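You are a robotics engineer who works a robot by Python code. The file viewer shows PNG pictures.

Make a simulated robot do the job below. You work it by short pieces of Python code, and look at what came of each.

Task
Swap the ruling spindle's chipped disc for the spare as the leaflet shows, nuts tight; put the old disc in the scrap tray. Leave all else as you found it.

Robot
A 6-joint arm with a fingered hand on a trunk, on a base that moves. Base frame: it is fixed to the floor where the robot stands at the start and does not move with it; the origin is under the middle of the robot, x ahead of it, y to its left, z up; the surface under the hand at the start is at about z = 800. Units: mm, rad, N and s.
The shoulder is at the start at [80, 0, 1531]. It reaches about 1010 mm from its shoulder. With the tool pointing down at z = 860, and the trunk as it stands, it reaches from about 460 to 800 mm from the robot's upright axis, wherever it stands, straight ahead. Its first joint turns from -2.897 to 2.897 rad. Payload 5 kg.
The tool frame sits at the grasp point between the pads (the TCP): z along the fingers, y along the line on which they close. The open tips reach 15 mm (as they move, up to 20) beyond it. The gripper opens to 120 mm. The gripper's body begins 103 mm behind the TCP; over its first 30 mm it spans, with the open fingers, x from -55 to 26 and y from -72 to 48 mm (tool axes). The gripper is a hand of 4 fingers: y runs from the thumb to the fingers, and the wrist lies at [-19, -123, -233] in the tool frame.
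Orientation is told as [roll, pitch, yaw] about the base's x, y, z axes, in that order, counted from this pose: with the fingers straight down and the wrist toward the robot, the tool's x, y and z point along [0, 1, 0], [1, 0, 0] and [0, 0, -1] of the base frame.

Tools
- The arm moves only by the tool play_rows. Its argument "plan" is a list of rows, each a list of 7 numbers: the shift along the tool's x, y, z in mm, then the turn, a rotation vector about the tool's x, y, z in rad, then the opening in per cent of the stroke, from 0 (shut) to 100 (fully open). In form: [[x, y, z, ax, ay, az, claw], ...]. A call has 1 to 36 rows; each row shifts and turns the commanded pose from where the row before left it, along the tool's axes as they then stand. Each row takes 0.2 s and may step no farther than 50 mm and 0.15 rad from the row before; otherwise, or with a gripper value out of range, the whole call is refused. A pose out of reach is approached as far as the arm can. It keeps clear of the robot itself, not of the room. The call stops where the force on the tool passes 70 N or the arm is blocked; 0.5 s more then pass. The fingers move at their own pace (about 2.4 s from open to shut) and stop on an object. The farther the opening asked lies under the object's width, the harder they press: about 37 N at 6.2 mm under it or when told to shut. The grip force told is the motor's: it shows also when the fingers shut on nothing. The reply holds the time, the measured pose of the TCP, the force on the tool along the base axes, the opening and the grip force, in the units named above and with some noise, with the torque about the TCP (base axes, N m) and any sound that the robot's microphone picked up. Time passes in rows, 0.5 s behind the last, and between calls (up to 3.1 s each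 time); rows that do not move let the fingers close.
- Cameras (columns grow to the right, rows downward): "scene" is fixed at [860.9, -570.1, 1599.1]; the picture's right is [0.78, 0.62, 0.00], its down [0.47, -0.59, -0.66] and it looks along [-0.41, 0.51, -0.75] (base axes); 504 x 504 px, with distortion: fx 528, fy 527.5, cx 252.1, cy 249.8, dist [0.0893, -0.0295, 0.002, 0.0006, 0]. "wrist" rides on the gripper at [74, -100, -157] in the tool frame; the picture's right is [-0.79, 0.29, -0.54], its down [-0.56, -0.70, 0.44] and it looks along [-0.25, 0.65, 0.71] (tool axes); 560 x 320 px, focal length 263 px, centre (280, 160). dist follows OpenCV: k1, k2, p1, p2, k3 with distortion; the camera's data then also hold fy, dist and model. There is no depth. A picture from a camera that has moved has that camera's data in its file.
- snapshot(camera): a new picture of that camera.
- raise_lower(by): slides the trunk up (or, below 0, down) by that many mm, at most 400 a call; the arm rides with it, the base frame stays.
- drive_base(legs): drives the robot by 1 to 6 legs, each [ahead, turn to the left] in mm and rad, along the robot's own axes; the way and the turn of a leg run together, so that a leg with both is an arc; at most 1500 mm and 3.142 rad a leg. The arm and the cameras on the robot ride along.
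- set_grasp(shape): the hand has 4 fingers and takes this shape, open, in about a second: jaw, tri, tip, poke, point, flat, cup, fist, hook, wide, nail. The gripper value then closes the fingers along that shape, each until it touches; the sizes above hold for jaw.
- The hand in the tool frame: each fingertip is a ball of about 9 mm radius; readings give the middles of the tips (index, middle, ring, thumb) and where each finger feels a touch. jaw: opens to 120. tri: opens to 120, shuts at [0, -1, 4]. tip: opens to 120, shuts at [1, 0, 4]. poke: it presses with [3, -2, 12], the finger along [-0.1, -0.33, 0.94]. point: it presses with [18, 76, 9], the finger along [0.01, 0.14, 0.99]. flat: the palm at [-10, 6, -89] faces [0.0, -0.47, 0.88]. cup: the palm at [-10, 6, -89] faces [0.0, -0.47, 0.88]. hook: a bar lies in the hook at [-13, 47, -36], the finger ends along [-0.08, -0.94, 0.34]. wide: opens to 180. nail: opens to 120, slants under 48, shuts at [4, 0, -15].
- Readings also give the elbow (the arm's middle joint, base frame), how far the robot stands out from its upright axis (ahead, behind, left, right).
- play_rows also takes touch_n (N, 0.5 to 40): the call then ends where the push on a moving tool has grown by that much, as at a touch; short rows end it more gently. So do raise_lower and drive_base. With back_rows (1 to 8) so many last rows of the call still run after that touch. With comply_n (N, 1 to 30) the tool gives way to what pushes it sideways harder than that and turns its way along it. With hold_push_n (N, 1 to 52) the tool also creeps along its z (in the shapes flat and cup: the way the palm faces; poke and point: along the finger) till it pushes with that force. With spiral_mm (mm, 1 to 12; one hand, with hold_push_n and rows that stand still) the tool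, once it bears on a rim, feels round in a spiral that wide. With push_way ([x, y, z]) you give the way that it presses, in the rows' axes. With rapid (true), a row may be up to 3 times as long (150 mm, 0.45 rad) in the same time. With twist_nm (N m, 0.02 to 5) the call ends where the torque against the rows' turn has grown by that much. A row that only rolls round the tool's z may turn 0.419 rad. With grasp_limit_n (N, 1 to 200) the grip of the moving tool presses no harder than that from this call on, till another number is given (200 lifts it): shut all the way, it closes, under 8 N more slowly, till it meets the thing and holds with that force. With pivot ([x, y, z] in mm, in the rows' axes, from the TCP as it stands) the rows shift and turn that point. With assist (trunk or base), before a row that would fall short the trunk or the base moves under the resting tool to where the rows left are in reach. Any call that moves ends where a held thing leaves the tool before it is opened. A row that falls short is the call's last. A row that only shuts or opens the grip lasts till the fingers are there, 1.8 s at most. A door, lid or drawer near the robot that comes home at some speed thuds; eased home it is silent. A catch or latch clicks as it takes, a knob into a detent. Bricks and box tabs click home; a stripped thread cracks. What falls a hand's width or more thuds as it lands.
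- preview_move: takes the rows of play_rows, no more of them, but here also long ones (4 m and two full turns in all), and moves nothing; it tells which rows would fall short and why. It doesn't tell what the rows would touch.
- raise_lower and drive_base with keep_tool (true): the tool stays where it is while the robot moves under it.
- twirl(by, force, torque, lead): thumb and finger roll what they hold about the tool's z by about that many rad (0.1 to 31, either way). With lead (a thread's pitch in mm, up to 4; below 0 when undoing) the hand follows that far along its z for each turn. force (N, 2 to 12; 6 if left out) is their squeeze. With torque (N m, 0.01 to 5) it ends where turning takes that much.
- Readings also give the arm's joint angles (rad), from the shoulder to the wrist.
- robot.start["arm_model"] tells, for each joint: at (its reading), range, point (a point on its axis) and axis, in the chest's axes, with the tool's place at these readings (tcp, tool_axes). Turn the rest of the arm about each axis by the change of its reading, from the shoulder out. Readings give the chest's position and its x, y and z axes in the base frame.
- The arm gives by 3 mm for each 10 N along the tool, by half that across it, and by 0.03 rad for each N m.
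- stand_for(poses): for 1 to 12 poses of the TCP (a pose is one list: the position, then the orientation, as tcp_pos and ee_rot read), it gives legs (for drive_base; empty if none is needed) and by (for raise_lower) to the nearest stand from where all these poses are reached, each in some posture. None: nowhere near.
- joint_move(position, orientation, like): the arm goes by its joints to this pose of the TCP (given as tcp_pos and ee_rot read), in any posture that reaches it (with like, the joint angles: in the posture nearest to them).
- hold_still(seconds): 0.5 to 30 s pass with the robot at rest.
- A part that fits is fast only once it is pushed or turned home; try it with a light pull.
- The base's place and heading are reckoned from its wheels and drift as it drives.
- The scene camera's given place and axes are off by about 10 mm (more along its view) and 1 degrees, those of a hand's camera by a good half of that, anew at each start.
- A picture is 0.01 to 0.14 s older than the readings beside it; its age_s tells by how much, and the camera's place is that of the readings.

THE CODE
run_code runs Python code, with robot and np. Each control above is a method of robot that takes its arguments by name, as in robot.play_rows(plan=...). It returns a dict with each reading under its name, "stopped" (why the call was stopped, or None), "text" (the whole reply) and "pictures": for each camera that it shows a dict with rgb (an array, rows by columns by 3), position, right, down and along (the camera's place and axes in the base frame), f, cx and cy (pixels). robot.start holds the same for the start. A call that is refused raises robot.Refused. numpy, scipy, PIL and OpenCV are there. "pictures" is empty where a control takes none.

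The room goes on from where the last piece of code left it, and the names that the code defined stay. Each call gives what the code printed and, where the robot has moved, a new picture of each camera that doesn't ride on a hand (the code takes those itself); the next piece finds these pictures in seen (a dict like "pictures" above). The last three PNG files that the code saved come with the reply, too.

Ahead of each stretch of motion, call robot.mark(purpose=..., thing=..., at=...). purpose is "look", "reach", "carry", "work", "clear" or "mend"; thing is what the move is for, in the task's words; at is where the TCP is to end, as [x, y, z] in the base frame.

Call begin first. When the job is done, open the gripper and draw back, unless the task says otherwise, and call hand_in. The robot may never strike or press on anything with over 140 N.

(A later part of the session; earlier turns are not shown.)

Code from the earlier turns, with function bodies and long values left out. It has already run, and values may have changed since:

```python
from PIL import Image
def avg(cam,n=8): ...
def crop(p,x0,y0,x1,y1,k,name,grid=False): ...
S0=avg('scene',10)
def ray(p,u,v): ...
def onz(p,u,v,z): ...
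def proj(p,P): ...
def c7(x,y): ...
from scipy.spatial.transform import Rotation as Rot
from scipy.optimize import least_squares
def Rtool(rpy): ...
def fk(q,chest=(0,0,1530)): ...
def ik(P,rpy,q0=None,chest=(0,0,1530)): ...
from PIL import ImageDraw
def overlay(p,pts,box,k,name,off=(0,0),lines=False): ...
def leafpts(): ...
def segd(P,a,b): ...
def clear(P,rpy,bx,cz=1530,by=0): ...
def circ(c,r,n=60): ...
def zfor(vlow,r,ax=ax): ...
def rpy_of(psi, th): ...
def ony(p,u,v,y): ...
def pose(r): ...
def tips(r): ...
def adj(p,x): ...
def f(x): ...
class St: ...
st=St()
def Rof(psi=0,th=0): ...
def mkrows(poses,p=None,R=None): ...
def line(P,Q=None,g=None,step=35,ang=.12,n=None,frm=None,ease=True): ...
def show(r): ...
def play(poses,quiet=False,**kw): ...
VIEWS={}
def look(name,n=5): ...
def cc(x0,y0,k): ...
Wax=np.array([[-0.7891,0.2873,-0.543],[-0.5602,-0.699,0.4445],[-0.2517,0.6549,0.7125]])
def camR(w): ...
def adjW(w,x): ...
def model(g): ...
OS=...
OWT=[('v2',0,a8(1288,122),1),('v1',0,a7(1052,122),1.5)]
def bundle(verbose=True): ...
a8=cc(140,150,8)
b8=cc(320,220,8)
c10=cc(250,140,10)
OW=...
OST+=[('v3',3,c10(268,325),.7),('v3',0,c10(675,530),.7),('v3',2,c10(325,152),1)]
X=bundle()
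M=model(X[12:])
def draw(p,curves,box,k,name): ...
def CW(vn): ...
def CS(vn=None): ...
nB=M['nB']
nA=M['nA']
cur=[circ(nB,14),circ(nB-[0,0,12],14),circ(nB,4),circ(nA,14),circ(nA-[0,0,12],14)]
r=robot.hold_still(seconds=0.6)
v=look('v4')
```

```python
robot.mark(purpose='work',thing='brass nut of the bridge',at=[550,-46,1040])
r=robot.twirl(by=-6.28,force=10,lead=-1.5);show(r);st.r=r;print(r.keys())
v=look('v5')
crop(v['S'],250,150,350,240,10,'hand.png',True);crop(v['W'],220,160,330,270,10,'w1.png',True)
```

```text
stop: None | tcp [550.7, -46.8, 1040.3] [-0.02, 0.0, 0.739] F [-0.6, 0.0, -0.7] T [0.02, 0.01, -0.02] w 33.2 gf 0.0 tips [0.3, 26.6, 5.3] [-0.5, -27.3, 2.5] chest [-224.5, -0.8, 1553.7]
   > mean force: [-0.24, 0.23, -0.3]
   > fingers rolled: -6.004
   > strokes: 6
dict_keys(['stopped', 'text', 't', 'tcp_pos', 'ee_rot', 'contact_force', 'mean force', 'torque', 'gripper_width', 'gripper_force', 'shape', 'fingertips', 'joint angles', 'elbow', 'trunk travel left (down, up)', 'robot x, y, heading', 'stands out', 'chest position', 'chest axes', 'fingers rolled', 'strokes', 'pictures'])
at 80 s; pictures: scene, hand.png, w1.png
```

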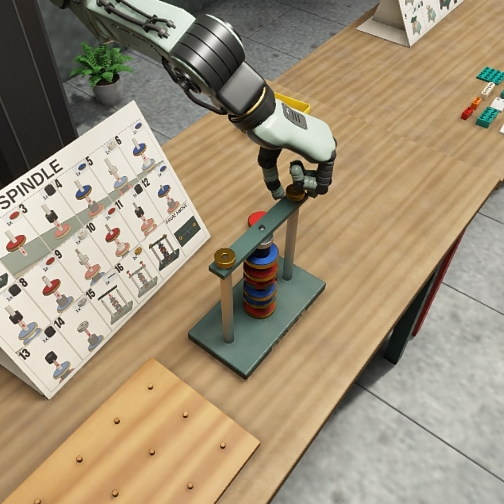

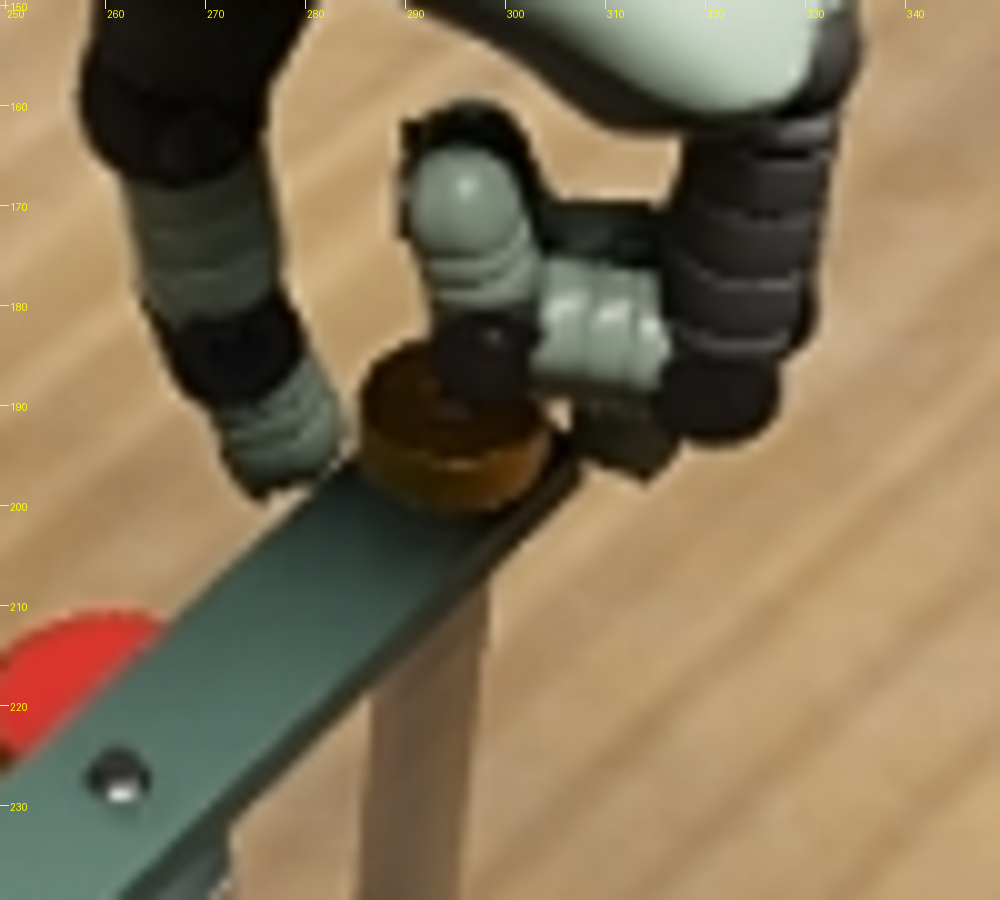

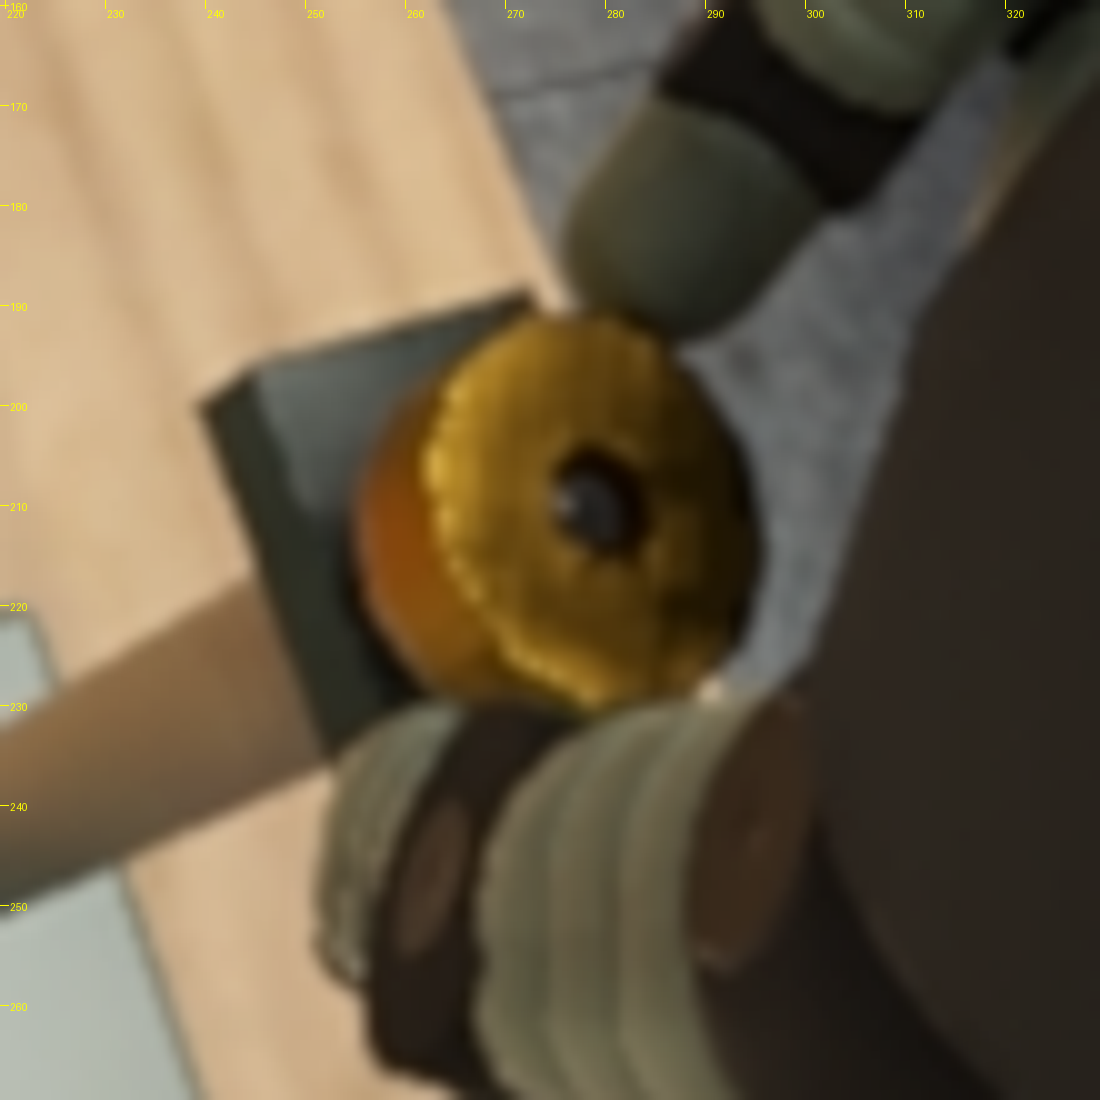

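```python
import time
d10=cc(220,160,10)
def onaxis(c,uv,xy):
    o,d=ray(c,*uv);t=((np.array(xy)-o[:2])@d[:2])/(d[:2]@d[:2]);P=o+t*d;return P
print(onaxis(CW('v4'),d10(635,486),nB[:2]),onaxis(CW('v5'),d10(598,506),nB[:2]))
draw(CW('v4'),[circ(nB,14),circ(nB-[0,0,11],14),circ(nB,4),np.array([M['b1'],M['b2']])],(230,175,320,250),10,'w1.png')
draw(CW('v5'),[circ(nB,14),circ(nB-[0,0,11],14),circ(nB,4),np.array([M['b1'],M['b2']])],(230,175,320,250),10,'w2.png')
a=[Image.fromarray(p['rgb']).crop((280,178,310,208)).resize((600,600),Image.BICUBIC) for p in (S0,VIEWS['v5']['S'])]
im=Image.new('RGB',(1200,600));im.paste(a[0],(0,0));im.paste(a[1],(600,0));im.save('cmp.png')
ch=np.array([-224.6,-.8,1553.7])
for P in [(550,-215,1038),(550,-131,1005)]:
    print([(ps,clear(P,rpy_of(ps,0),-224.6,1553.7)[:2]) for ps in (-1.2,-.8,-.4,0,.4,.8,1.2)])
```

```text
[ 549.91  -46.35 1038.67] [ 549.99  -47.92 1036.16]
[(-1.2, (0, [193, 193, 327])), (-0.8, (0, [168, 168, 306])), (-0.4, (0, [162, 162, 293])), (0, (0, [170, 170, 291])), (0.4, (0, [196, 196, 301])), (0.8, (2, [278, 277, 321])), (1.2, (37, [288, 287, 325]))]
[(-1.2, (0, [180, 180, 316])), (-0.8, (0, [149, 149, 295])), (-0.4, (0, [140, 140, 280])), (0, (0, [144, 144, 277])), (0.4, (0, [162, 162, 287])), (0.8, (0, [208, 208, 312])), (1.2, (23, [266, 266, 323]))]
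at 80 s; pictures: w1.png, w2.png, cmp.png
```

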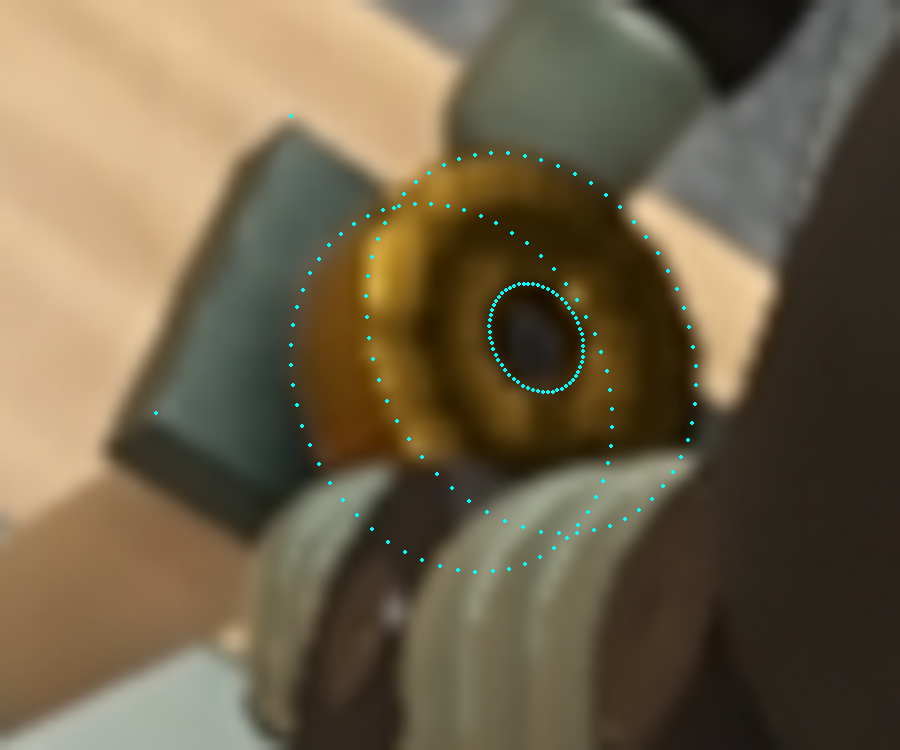

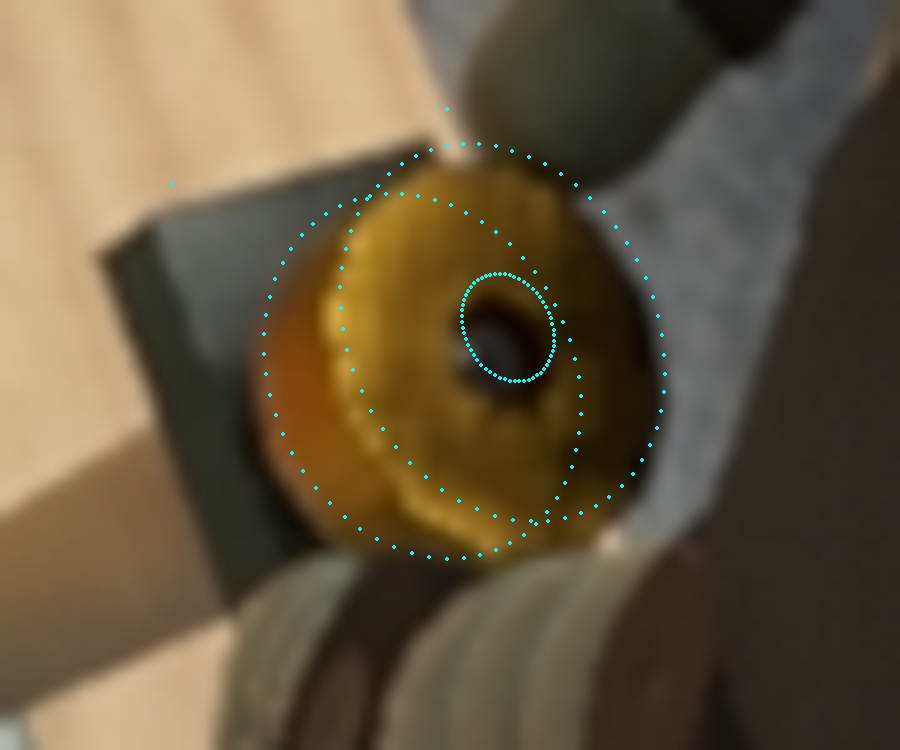

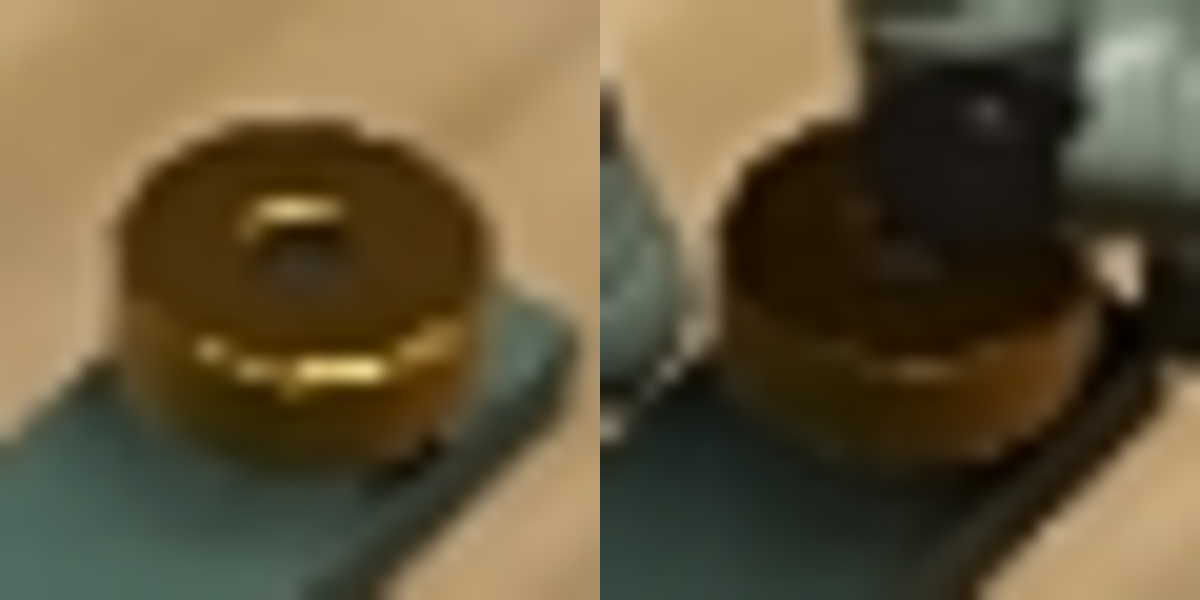

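```python
v=look('v5b',16)
def enh(p,box,k,gam=.5):
    a=(p['rgb']/255.)**gam*255
    return Image.fromarray(a.astype(np.uint8)).crop(box).resize(((box[2]-box[0])*k,(box[3]-box[1])*k),Image.BICUBIC)
def side(ims,name):
    im=Image.new('RGB',(sum(i.width for i in ims),max(i.height for i in ims)));x=0
    for i in ims: im.paste(i,(x,0));x+=i.width
    im.save(name)
side([enh(VIEWS['v4']['W'],(253,183,303,233),16),enh(v['W'],(249,185,299,235),16)],'cmp.png')
side([enh(S0,(280,178,310,208),18,.6),enh(VIEWS['v4']['S'],(280,178,310,208),18,.6),enh(v['S'],(280,178,310,208),18,.6)],'cmp2.png')
for p in (S0,VIEWS['v3']['S'],v['S']):
    print(p['rgb'][182:204,288:291].astype(float).mean(1)[:,0].round())
```

```text
[172. 178. 179. 114.  68.  70.  72.  73.  75.  75.  75.  75.  81. 107.  74.  65.  61.  54.  52.  57.  57.  59.]
[173. 185. 184. 108.  56.  57.  55.  51.  50.  48.  48.  47.  53.  79.  65.  58.  55.  48.  37.  30.  32.  34.]
[184. 191. 156.  67.  36.  36.  36.  34.  34.  34.  36.  36.  45.  51.  47.  43.  39.  36.  28.  27.  28.  32.]
at 80 s; pictures: cmp.png, cmp2.png
```

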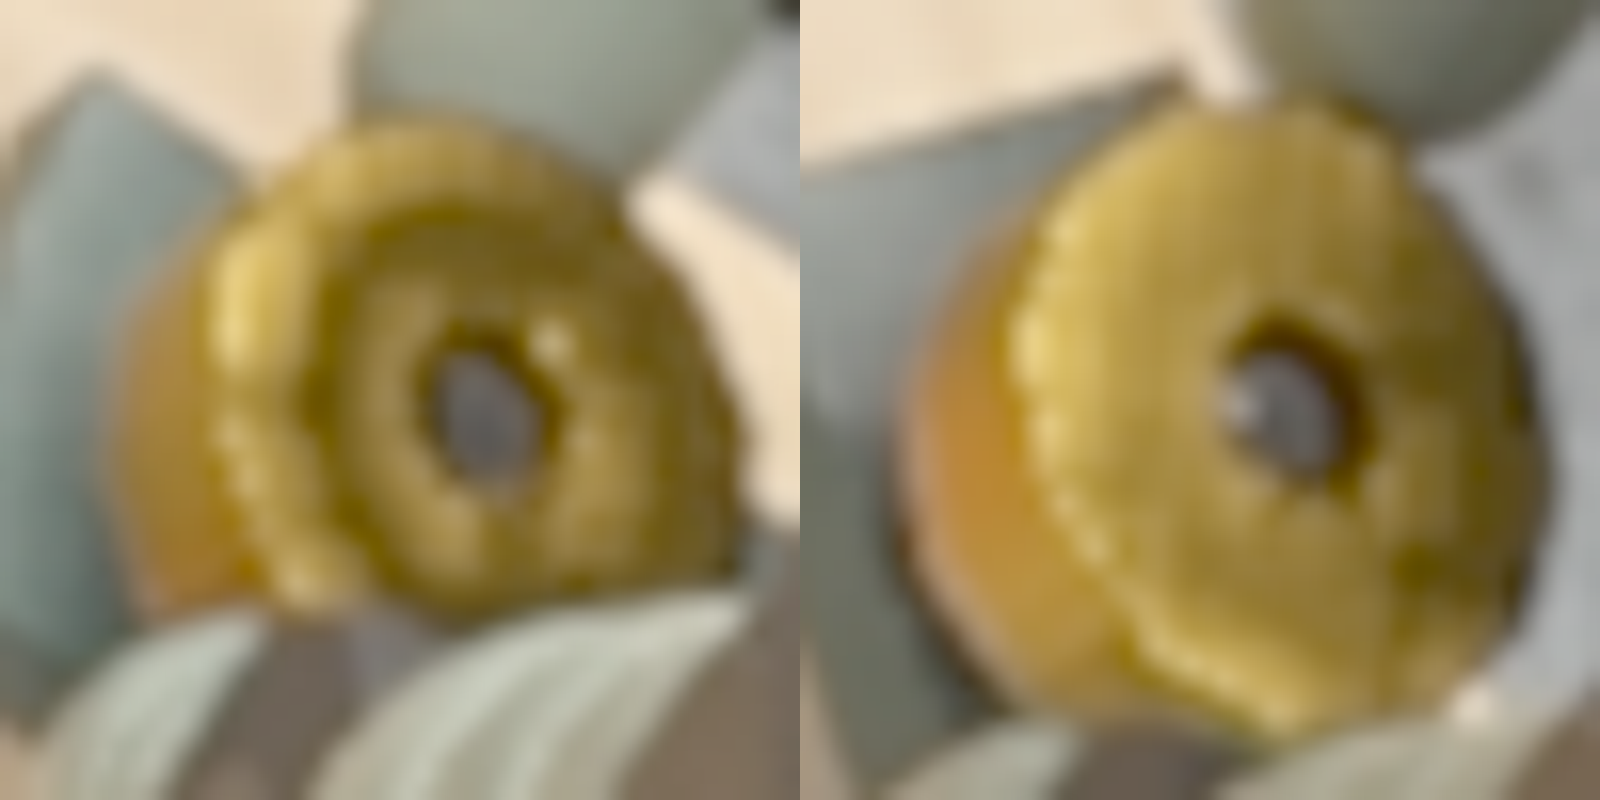

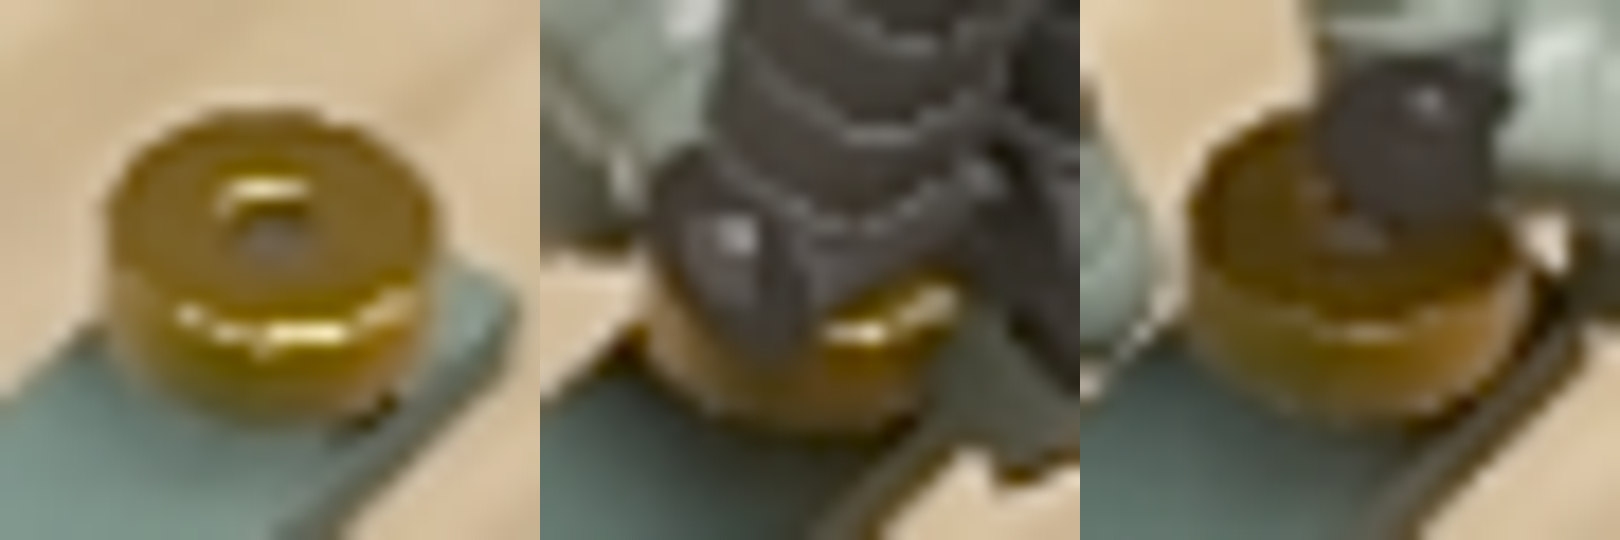

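```python
e10=cc(230,175,10);c10=cc(250,150,10)
OW+=[('v4','nB',d10(635,486),.4),('v4','b1',e10(290,120),1),('v4','b2',e10(140,418),1),('v5','b1',e10(432,136),1),('v5','b2',e10(152,216),1)]
OST+=[('v5',3,c10(281,428),.7),('v5',2,c10(467,203),1)]
X=bundle();M=model(X[12:]);print(M['nB'],M['nA'])
for vn in ('v4','v5'):
    w=VIEWS[vn]['W'];p,R=pose(VIEWS[vn]['r']);print(camR(w).T@(w['position']-p),Rot.from_matrix(camR(w)@R.T).as_rotvec()*1000)
nB=M['nB']
draw(CW('v5b'),[circ(nB+[0,0,1],14),np.array([M[k] for k in M])],(0,0,560,320),3,'w2.png')
print(onaxis(CW('v5'),d10(598,506),nB[:2]))
print(st.r['text'])
```

```text
scene [ 4.27  3.48 -7.29] [ 0.23 -0.39 -0.67] wrist [-5.9   3.37  5.7 ] [0.77 0.44 0.27]
geom [ 549.96 -131.6    -0.    822.92   62.42  117.46   84.41 1039.19 1024.47   13.65  103.51] -0.10789286857692865
sd [0.63 0.71 0.01 2.23 0.64 0.88 0.55 0.7  0.84 0.28 0.68]
[-0.3 -0.7  0.3 -0.2 -0.4 -0.4  0.4 -0.  -0.1  0.6 -0.1 -0.4  0.4 -0.4 -0.2  0.1 -0.3 -0.7  0.2  0.  -0.1  2.  -0.2  0.7  0.5  0.9  0.3  0.5 -0.7
  1.3 -0.6  0.8  0.5  1.3  0.1  1.2 -0.8 -0.6 -0.2 -0.8 -0.1 -1.1 -0.1 -0.5 -0.5  0.1  0.3 -0.4  0.2 -1.2 -0.8 -0.2  0.9  0.6 -0.3 -0.7  0.1  0.2
 -0.2  0.3  1.2  0.3  0.8 -1.3  0.9 -1.6 -1.   0.3 -1.2 -0.7 -0.3 -0.9  0.  -0.4  0.1  2.3  0.1  0.7  0.2  0.2 -0.2 -0.9  0.4  0.2 -0.1 -0.4 -0.1
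 -0.6 -0.  -0.7 -0.4 -0.5  0.4  0.3 -0.6  0.3 -0.5 -0.8 -1.2  0.7  1.1  1.7  1.   0.6]
[ 550.12  -47.2  1039.19] [ 549.8  -216.01 1039.19]
[  72.74 -100.41 -156.86] [-0.35  1.93  1.38]
[  72.39 -101.93 -156.99] [ 0.11  0.75 -1.23]
[ 550.25  -48.39 1037.3 ]
t: 80.2
tcp_pos: [550.7, -46.8, 1040.3]
ee_rot: [-0.02, 0.0, 0.739]
contact_force: [-0.6, 0.0, -0.7]
mean force: [-0.24, 0.23, -0.3]
torque: [0.02, 0.01, -0.02]
gripper_width: 33.2
gripper_force: 0.0
shape: tip
fingertips: [[0.3, 26.6, 5.3], [-11.3, -4.6, -57.3], [-33.2, -8.3, -67.0], [-0.5, -27.3, 2.5]]
joint angles: [0.222, 0.689, 0.0, 1.021, 0.524, -1.326, -0.998]
elbow: [133.4, -65.9, 1263.6]
trunk travel left (down, up): [-833.0, 7.0]
robot x, y, heading: [-227.0, -1.3, -0.003]
stands out: [843.0, 296.0, 338.0, 338.0]
chest position: [-224.5, -0.8, 1553.7]
chest axes: [[1.0, -0.0041, -0.0001], [0.0041, 1.0, 0.0], [0.0001, 0.0, 1.0]]
fingers rolled: -6.004
strokes: 6
at 80 s; pictures: w2.png
```

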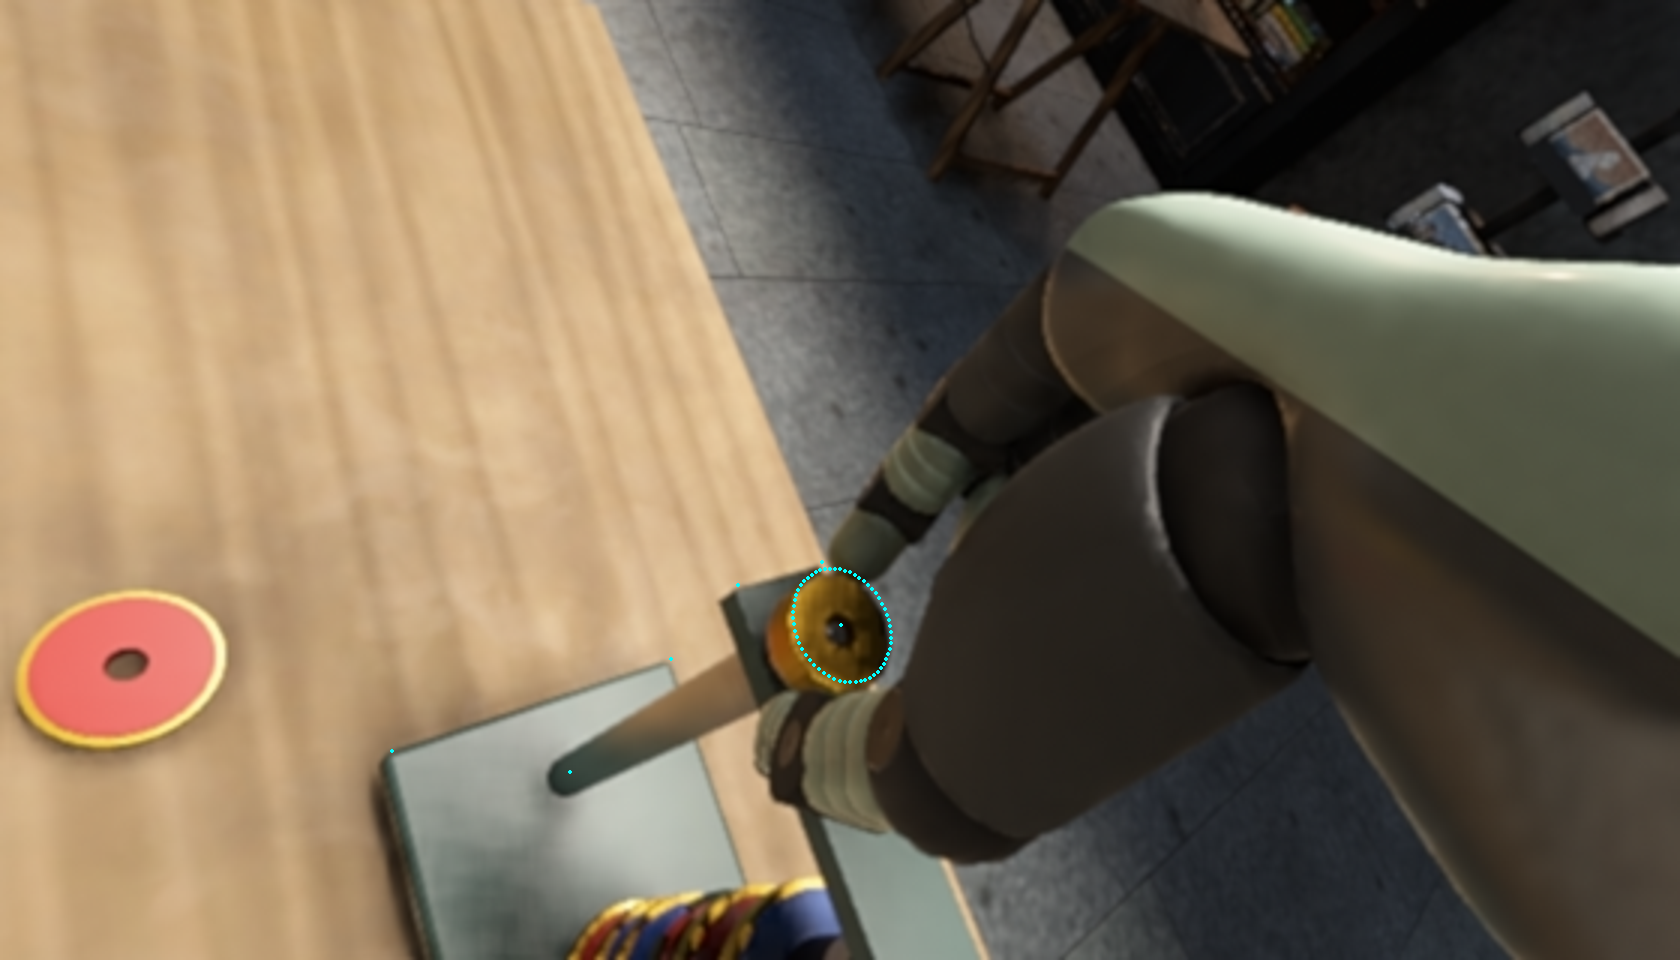

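```python
crop(VIEWS['v5b']['W'],0,180,260,320,6,'w1.png',True)
def Wfrom(v,mode):
    if mode==0: return v['W']
    w=dict(v['W']);p,R=pose(v['r'])
    Rc=camR(v['W']) if mode==2 else R
    w['position']=p+Rc@np.array([72.4,-99.6,-157.1])
    for i,k in enumerate(('right','down','along')): w[k]=Rc@Wax[i]
    return w
MODE=0
def bundle(verbose=True):
    Ws={vn:Wfrom(VIEWS[vn],MODE) for vn in VIEWS}
    def f(x):
        c=adj(S0,x[:6]);M=model(x[12:]);res=[];Wc={vn:adjW(Ws[vn],x[6:12]) for vn in set([o[0] for o in OW+OWT])}
        for n,uv,s in OS: res+=list((proj(c,M[n])-uv)/s)
        for vn,n,uv,s in OW: res+=list((proj(Wc[vn],M[n] if isinstance(n,str) else M[n[0]]+n[1])-uv)/s)
        for vn,i,uv,s in OWT: res+=list((proj(Wc[vn],tips(VIEWS[vn]['r'])[i])-uv)/s)
        for vn,i,uv,s in OST: res+=list((proj(c,tips(VIEWS[vn]['r'])[i])-uv)/s)
        return np.r_[res,x[:3]/12,x[3:6]/.015,x[6:9]/5,x[9:12]/.008]
    x0=np.r_[np.zeros(12),544,-120,0,812,64,120,87,1030,1018,14,107]
    s=least_squares(f,x0,x_scale=[10]*3+[.01]*3+[5]*3+[.01]*3+[1,1,.01]+[1]*8)
    if verbose:
        print('cost',s.cost,'scene',s.x[:3],s.x[3:6]*57.3,'wrist',s.x[6:9],s.x[9:12]*57.3);print('geom',s.x[12:],s.x[14]*57.3)
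    if verbose==2: print(s.fun.round(1))
    return s.x
def CW(vn): return adjW(Wfrom(VIEWS[vn],MODE),X[6:12])
OW+=[('v5',('nB',np.array([0,0,.95])),d10(598,506),.4)]
for MODE in (0,1,2): X=bundle();print(model(X[12:])['nB'])
```

```text
cost 35.3653374825819 scene [ 6.93  2.79 -4.79] [ 0.16 -0.42 -0.49] wrist [-7.89  4.48  5.43] [0.88 0.49 0.17]
geom [ 550.76 -133.13    0.    822.6    62.47  117.52   84.24 1039.25 1025.44   13.59  103.73] 0.03557945445718276
[ 550.71  -48.89 1039.25]
cost 21.35038109058879 scene [ 5.39  2.66 -9.2 ] [ 0.37 -0.27 -0.64] wrist [-6.    2.4   6.09] [ 0.62  0.3  -0.02]
geom [ 549.93 -131.8     0.    824.63   62.58  117.39   84.51 1039.49 1025.65   13.59  104.08] 0.10949499153097139
[ 549.77  -47.29 1039.49]
cost 21.925137822340503 scene [ 4.9   2.83 -9.33] [ 0.36 -0.27 -0.67] wrist [-6.1   2.43  6.28] [ 0.58  0.33 -0.  ]
geom [ 549.86 -131.73    0.    824.68   62.45  117.32   84.46 1039.51 1025.67   13.58  104.01] 0.0602049884395556
[ 549.77  -47.27 1039.51]
at 80 s; pictures: w1.png
```

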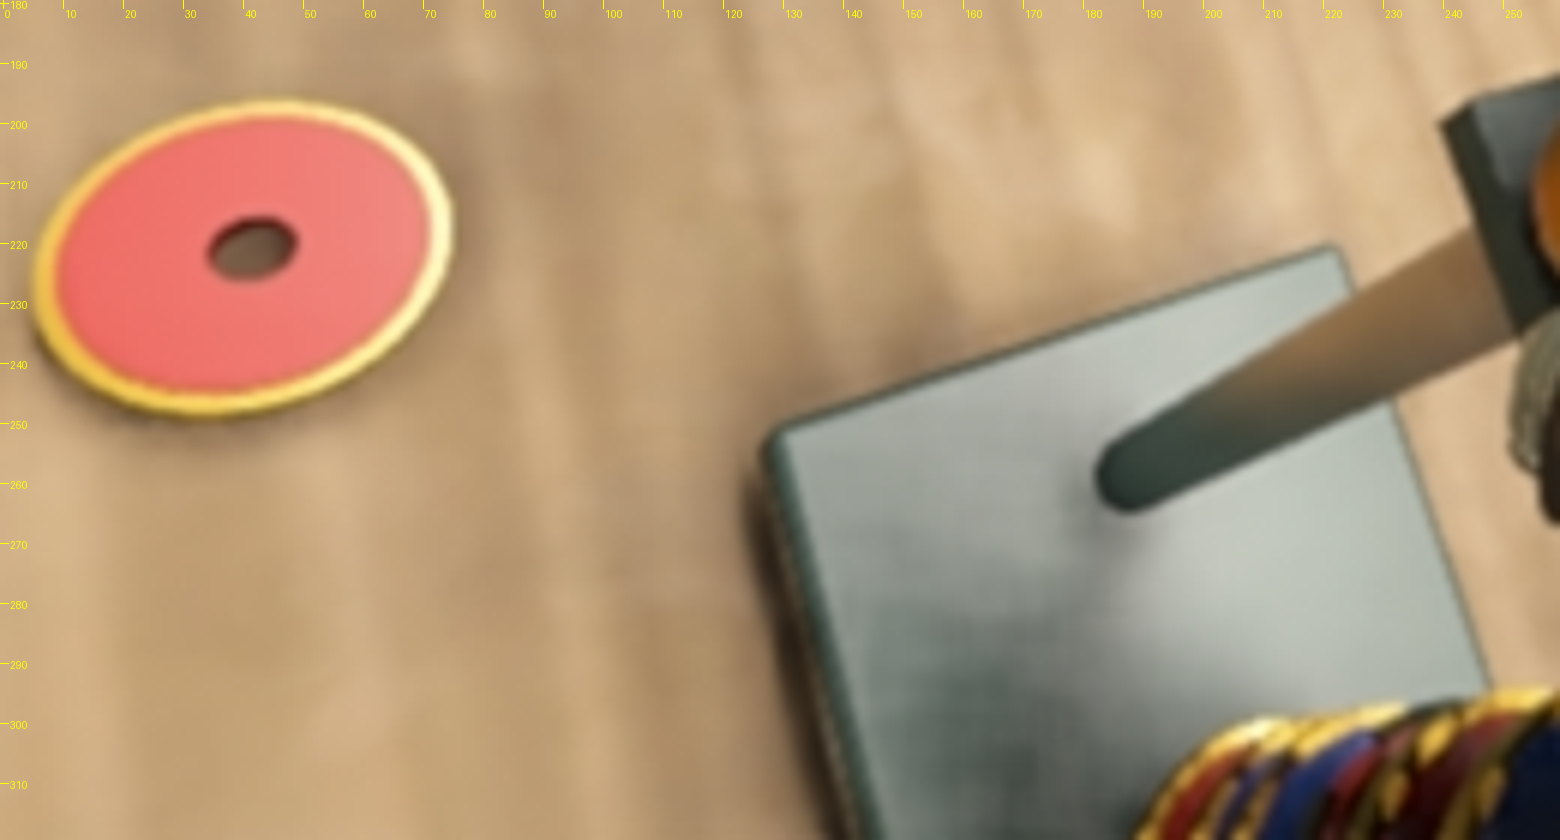

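```python
f6=cc(0,180,6)
OW+=[('v5','P1',f6(1337,243),1),('v5','P2',f6(770,431),1),('v5','fB',f6(1135,470),.7)]
MODE=1;X=bundle(2);M=model(X[12:]);print(M['nB'],M['nA'])
for z in (806,810,815,820):
    c=onz(CW('v5'),*f6(252,247),z);E=np.array([onz(CW('v5'),*f6(*q),z) for q in [(33,285),(270,99),(453,225),(200,416)]]);H=np.array([onz(CW('v5'),*f6(*q),z) for q in [(206,252),(298,241)]])
    print(z,c,np.linalg.norm(E-c,axis=1),np.linalg.norm(H-c,axis=1),onz(CS(),*c7(565,350),z))
```

```text
cost 22.29391834520449 scene [  5.73   2.37 -10.13] [ 0.43 -0.23 -0.63] wrist [-5.86  2.42  6.11] [ 0.65  0.28 -0.04]
geom [ 549.91 -131.72    0.    825.25   62.52  117.51   84.55 1039.5  1025.66   13.58  104.08] 0.15001455787082943
[-0.2 -1.   0.6 -0.1 -0.6 -0.3  0.3  0.1 -0.1  0.3 -0.1 -0.1  0.1 -0.5 -0.2 -0.5 -0.5 -0.7  0.  -0.  -0.2  1.1  0.  -0.   0.4  0.5  0.4 -0.3  0.2
 -0.8 -0.3 -0.4  0.9 -0.2  0.3  0.4 -0.9  0.  -0.5  0.4 -0.  -0.3 -0.1  0.5 -0.3  0.   0.3 -0.2  0.4 -1.6 -0.7 -0.8  1.  -0.3 -0.6 -0.1 -1.4  2.5
 -0.9  0.4  0.5  0.5  0.2 -0.1  0.1 -0.3  1.  -0.4  0.3  0.4  0.2  0.1 -0.6  0.9 -0.3 -0.7 -0.3 -0.3 -0.2 -0.8  0.1 -0.4  0.1  2.2  0.2  1.   0.3
  0.4 -0.1 -0.9  0.5  0.6  0.1 -0.1 -0.  -0.6  0.1 -0.3 -0.3 -0.4  0.5  0.2 -0.8  0.5 -0.3 -0.7 -1.2  0.5  1.2  1.4  0.6 -0.1]
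[ 549.69  -47.18 1039.5 ] [ 550.13 -216.27 1039.5 ]
806 [417.47  50.04 806.  ] [28.28 28.7  29.32 30.08] [6.24 6.41] [410.72  55.29 806.  ]
810 [417.63  48.89 810.  ] [27.98 28.4  29.02 29.77] [6.17 6.34] [413.05  52.11 810.  ]
815 [417.82  47.44 815.  ] [27.62 28.03 28.64 29.38] [6.09 6.26] [415.96  48.13 815.  ]
820 [418.01  46.   820.  ] [27.25 27.66 28.26 28.98] [6.01 6.17] [418.87  44.15 820.  ]
at 80 s; pictures: none, as the robot has not moved
```

```python
st.p,st.R=pose(st.r);st.g=30
robot.mark(purpose='work',thing='brass nut of the bridge',at=[550,-46,1046])
play(line([549.7,-46.8,1041],Rof(-0.2),31,ang=.13))
t0=time.time()
r=robot.twirl(by=-25,force=8,lead=-1.0);show(r);st.r=r;print(r['t'],time.time()-t0)
v=look('v6')
crop(v['S'],250,150,350,240,10,'hand.png',True);crop(v['W'],220,160,330,270,10,'w1.png',True)
```

```text
stop: None | tcp [549.5, -48.8, 1041.0] [0.001, 0.001, -0.205] F [0.3, -0.1, -0.1] T [0.01, -0.01, -0.01] w 35.4 gf 0.0 tips [-0.3, 27.9, 5.2] [0.0, -29.5, 3.6] chest [-224.5, -0.4, 1553.7]
   > joints allow a turn about the tool's z of: [1.396, -1.396]
   meas-cmd [-0.2 -2.   0. ] [ 1.18  0.78 -5.  ]
stop: None | tcp [550.9, -47.9, 1044.1] [-0.002, 0.003, 0.845] F [0.3, 1.1, 0.4] T [0.01, -0.03, 0.02] w 30.0 gf 0.0 tips [1.0, 22.3, 4.8] [-0.5, -25.7, 3.7] chest [-224.5, -0.8, 1553.7]
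   > mean force: [-0.26, 0.15, -0.23]
   > fingers rolled: -9.425
   > strokes: 6
154.4 239.65700888633728
at 154 s; pictures: scene, hand.png, w1.png
```

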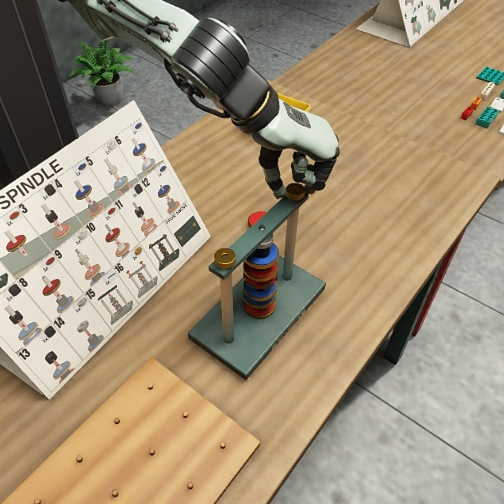

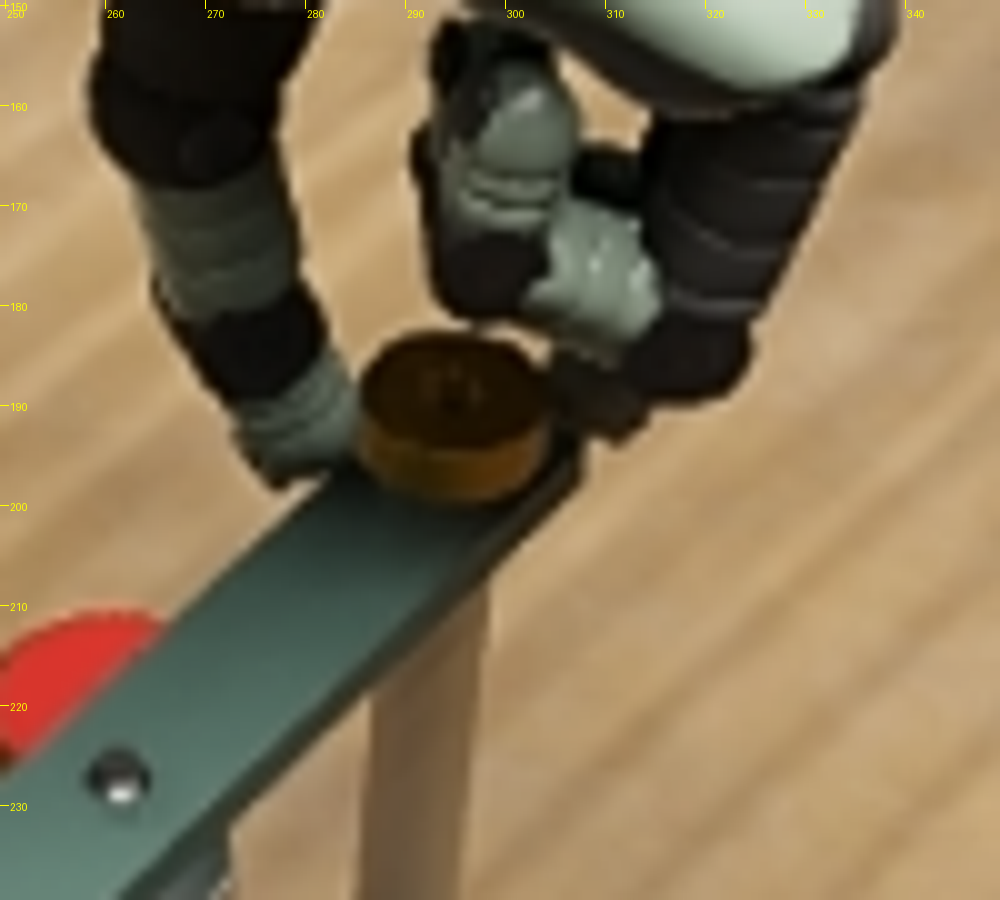

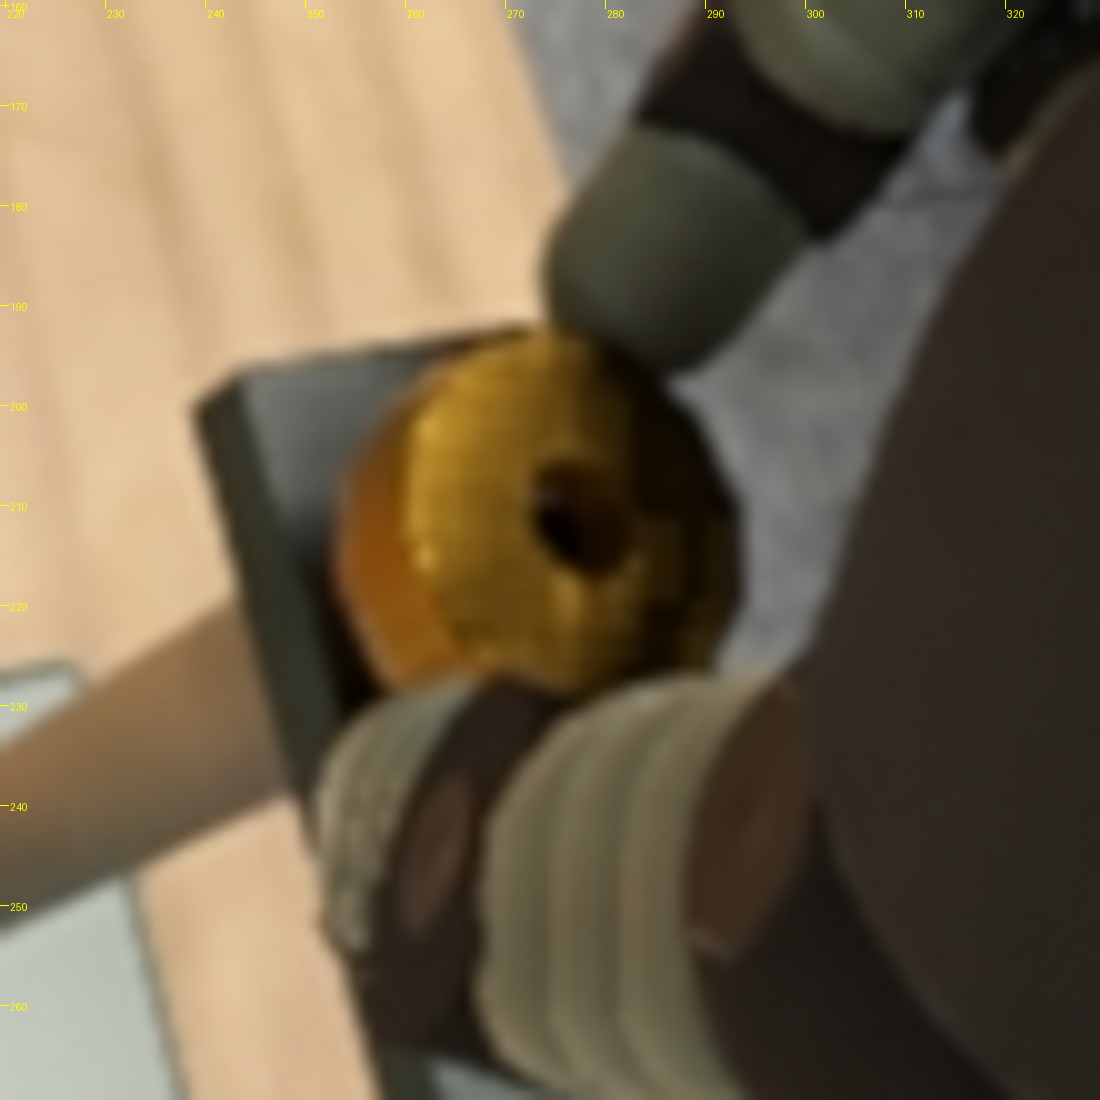

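```python
def nudge(P,Q=None,g=None,**kw):
    # step from the measured pose to P
    st.p,st.R=pose(st.r);return play(line(P,Q,g,**kw))
def yaw(): return st.r['ee_rot'][2]
nudge([549.7,-46.6,1041.5],Rof(yaw()),29)
r=robot.twirl(by=-25,force=8,lead=-1.25);show(r);st.r=r;print(r['t'])
v=look('v7')
side([enh(S0,(274,172,314,208),14,.6),enh(v['S'],(274,172,314,208),14,.6)],'cmp.png');crop(v['W'],220,160,330,270,8,'w1.png',True)
```

```text
stop: None | tcp [547.8, -45.0, 1042.1] [-0.002, 0.003, 0.845] F [-0.6, 0.5, -0.1] T [0.01, 0.0, 0.02] w 33.2 gf 0.1 tips [1.7, 25.2, 4.6] [-0.2, -26.8, 3.5] chest [-224.6, -0.7, 1553.7]
   > joints allow a turn about the tool's z of: [2.443, -0.349]
   meas-cmd [-1.9  1.6  0.6] [-3.57  0.5   0.  ]
stop: None | tcp [551.5, -47.4, 1043.4] [-0.009, 0.002, 0.838] F [-0.4, 0.0, -1.0] T [-0.01, 0.0, 0.02] w 38.6 gf 0.0 tips [0.1, 28.3, 5.2] [-0.4, -29.9, 4.6] chest [-224.5, -0.8, 1553.7]
   > mean force: [-0.06, 0.38, -0.15]
   > fingers rolled: -8.378
   > strokes: 6
227.6
at 228 s; pictures: scene, cmp.png, w1.png
```

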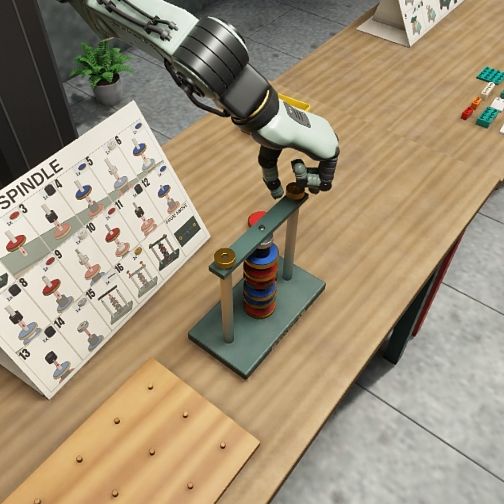

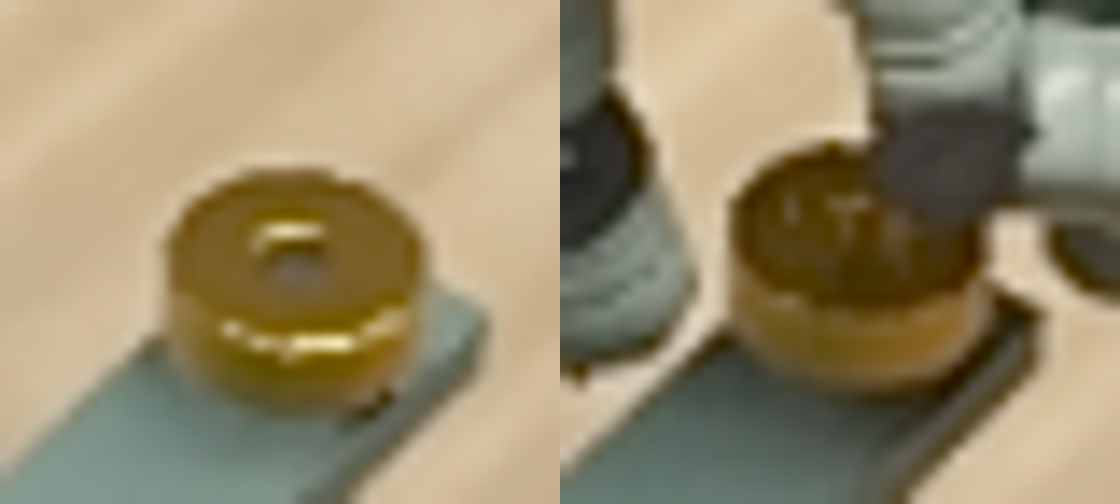

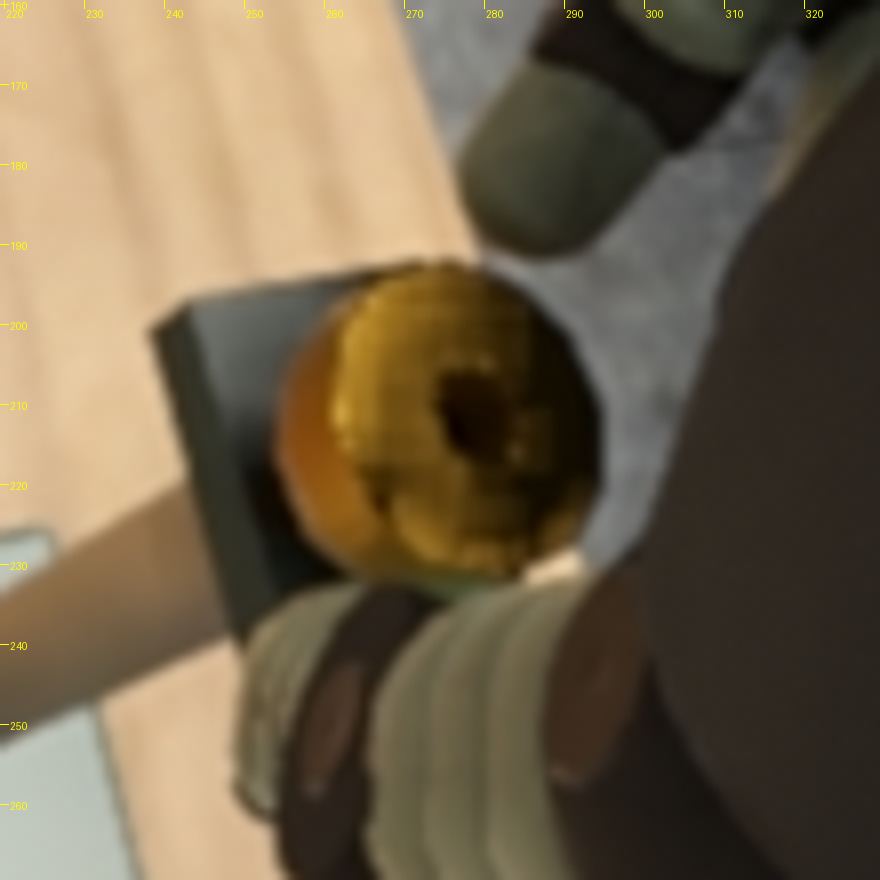

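```python
r=robot.twirl(by=-25,force=8,lead=-1.0);show(r);st.r=r;print(r['t'])
v=look('v8')
side([enh(S0,(274,172,314,208),14,.6),enh(v['S'],(274,172,314,208),14,.6)],'cmp.png');crop(v['W'],220,160,330,270,8,'w1.png',True)
```

```text
stop: it has come off its thread and is still held | tcp [549.1, -48.6, 1050.3] [-0.016, -0.004, 0.843] F [-0.1, -0.2, -0.2] T [0.01, -0.01, 0.01] w 26.3 gf 7.7 tips [0.6, 21.2, 4.8] [0.7, -22.2, 3.5] chest [-224.4, -0.8, 1553.7]
   > touch: [[0.8, 14.8, 5.0], -, -, [0.4, -14.2, 3.6]]
   > fingers rolled: -8.378
   > strokes: 6
   > stopped: it has come off its thread and is still held
299.0
at 299 s; pictures: scene, cmp.png, w1.png
```

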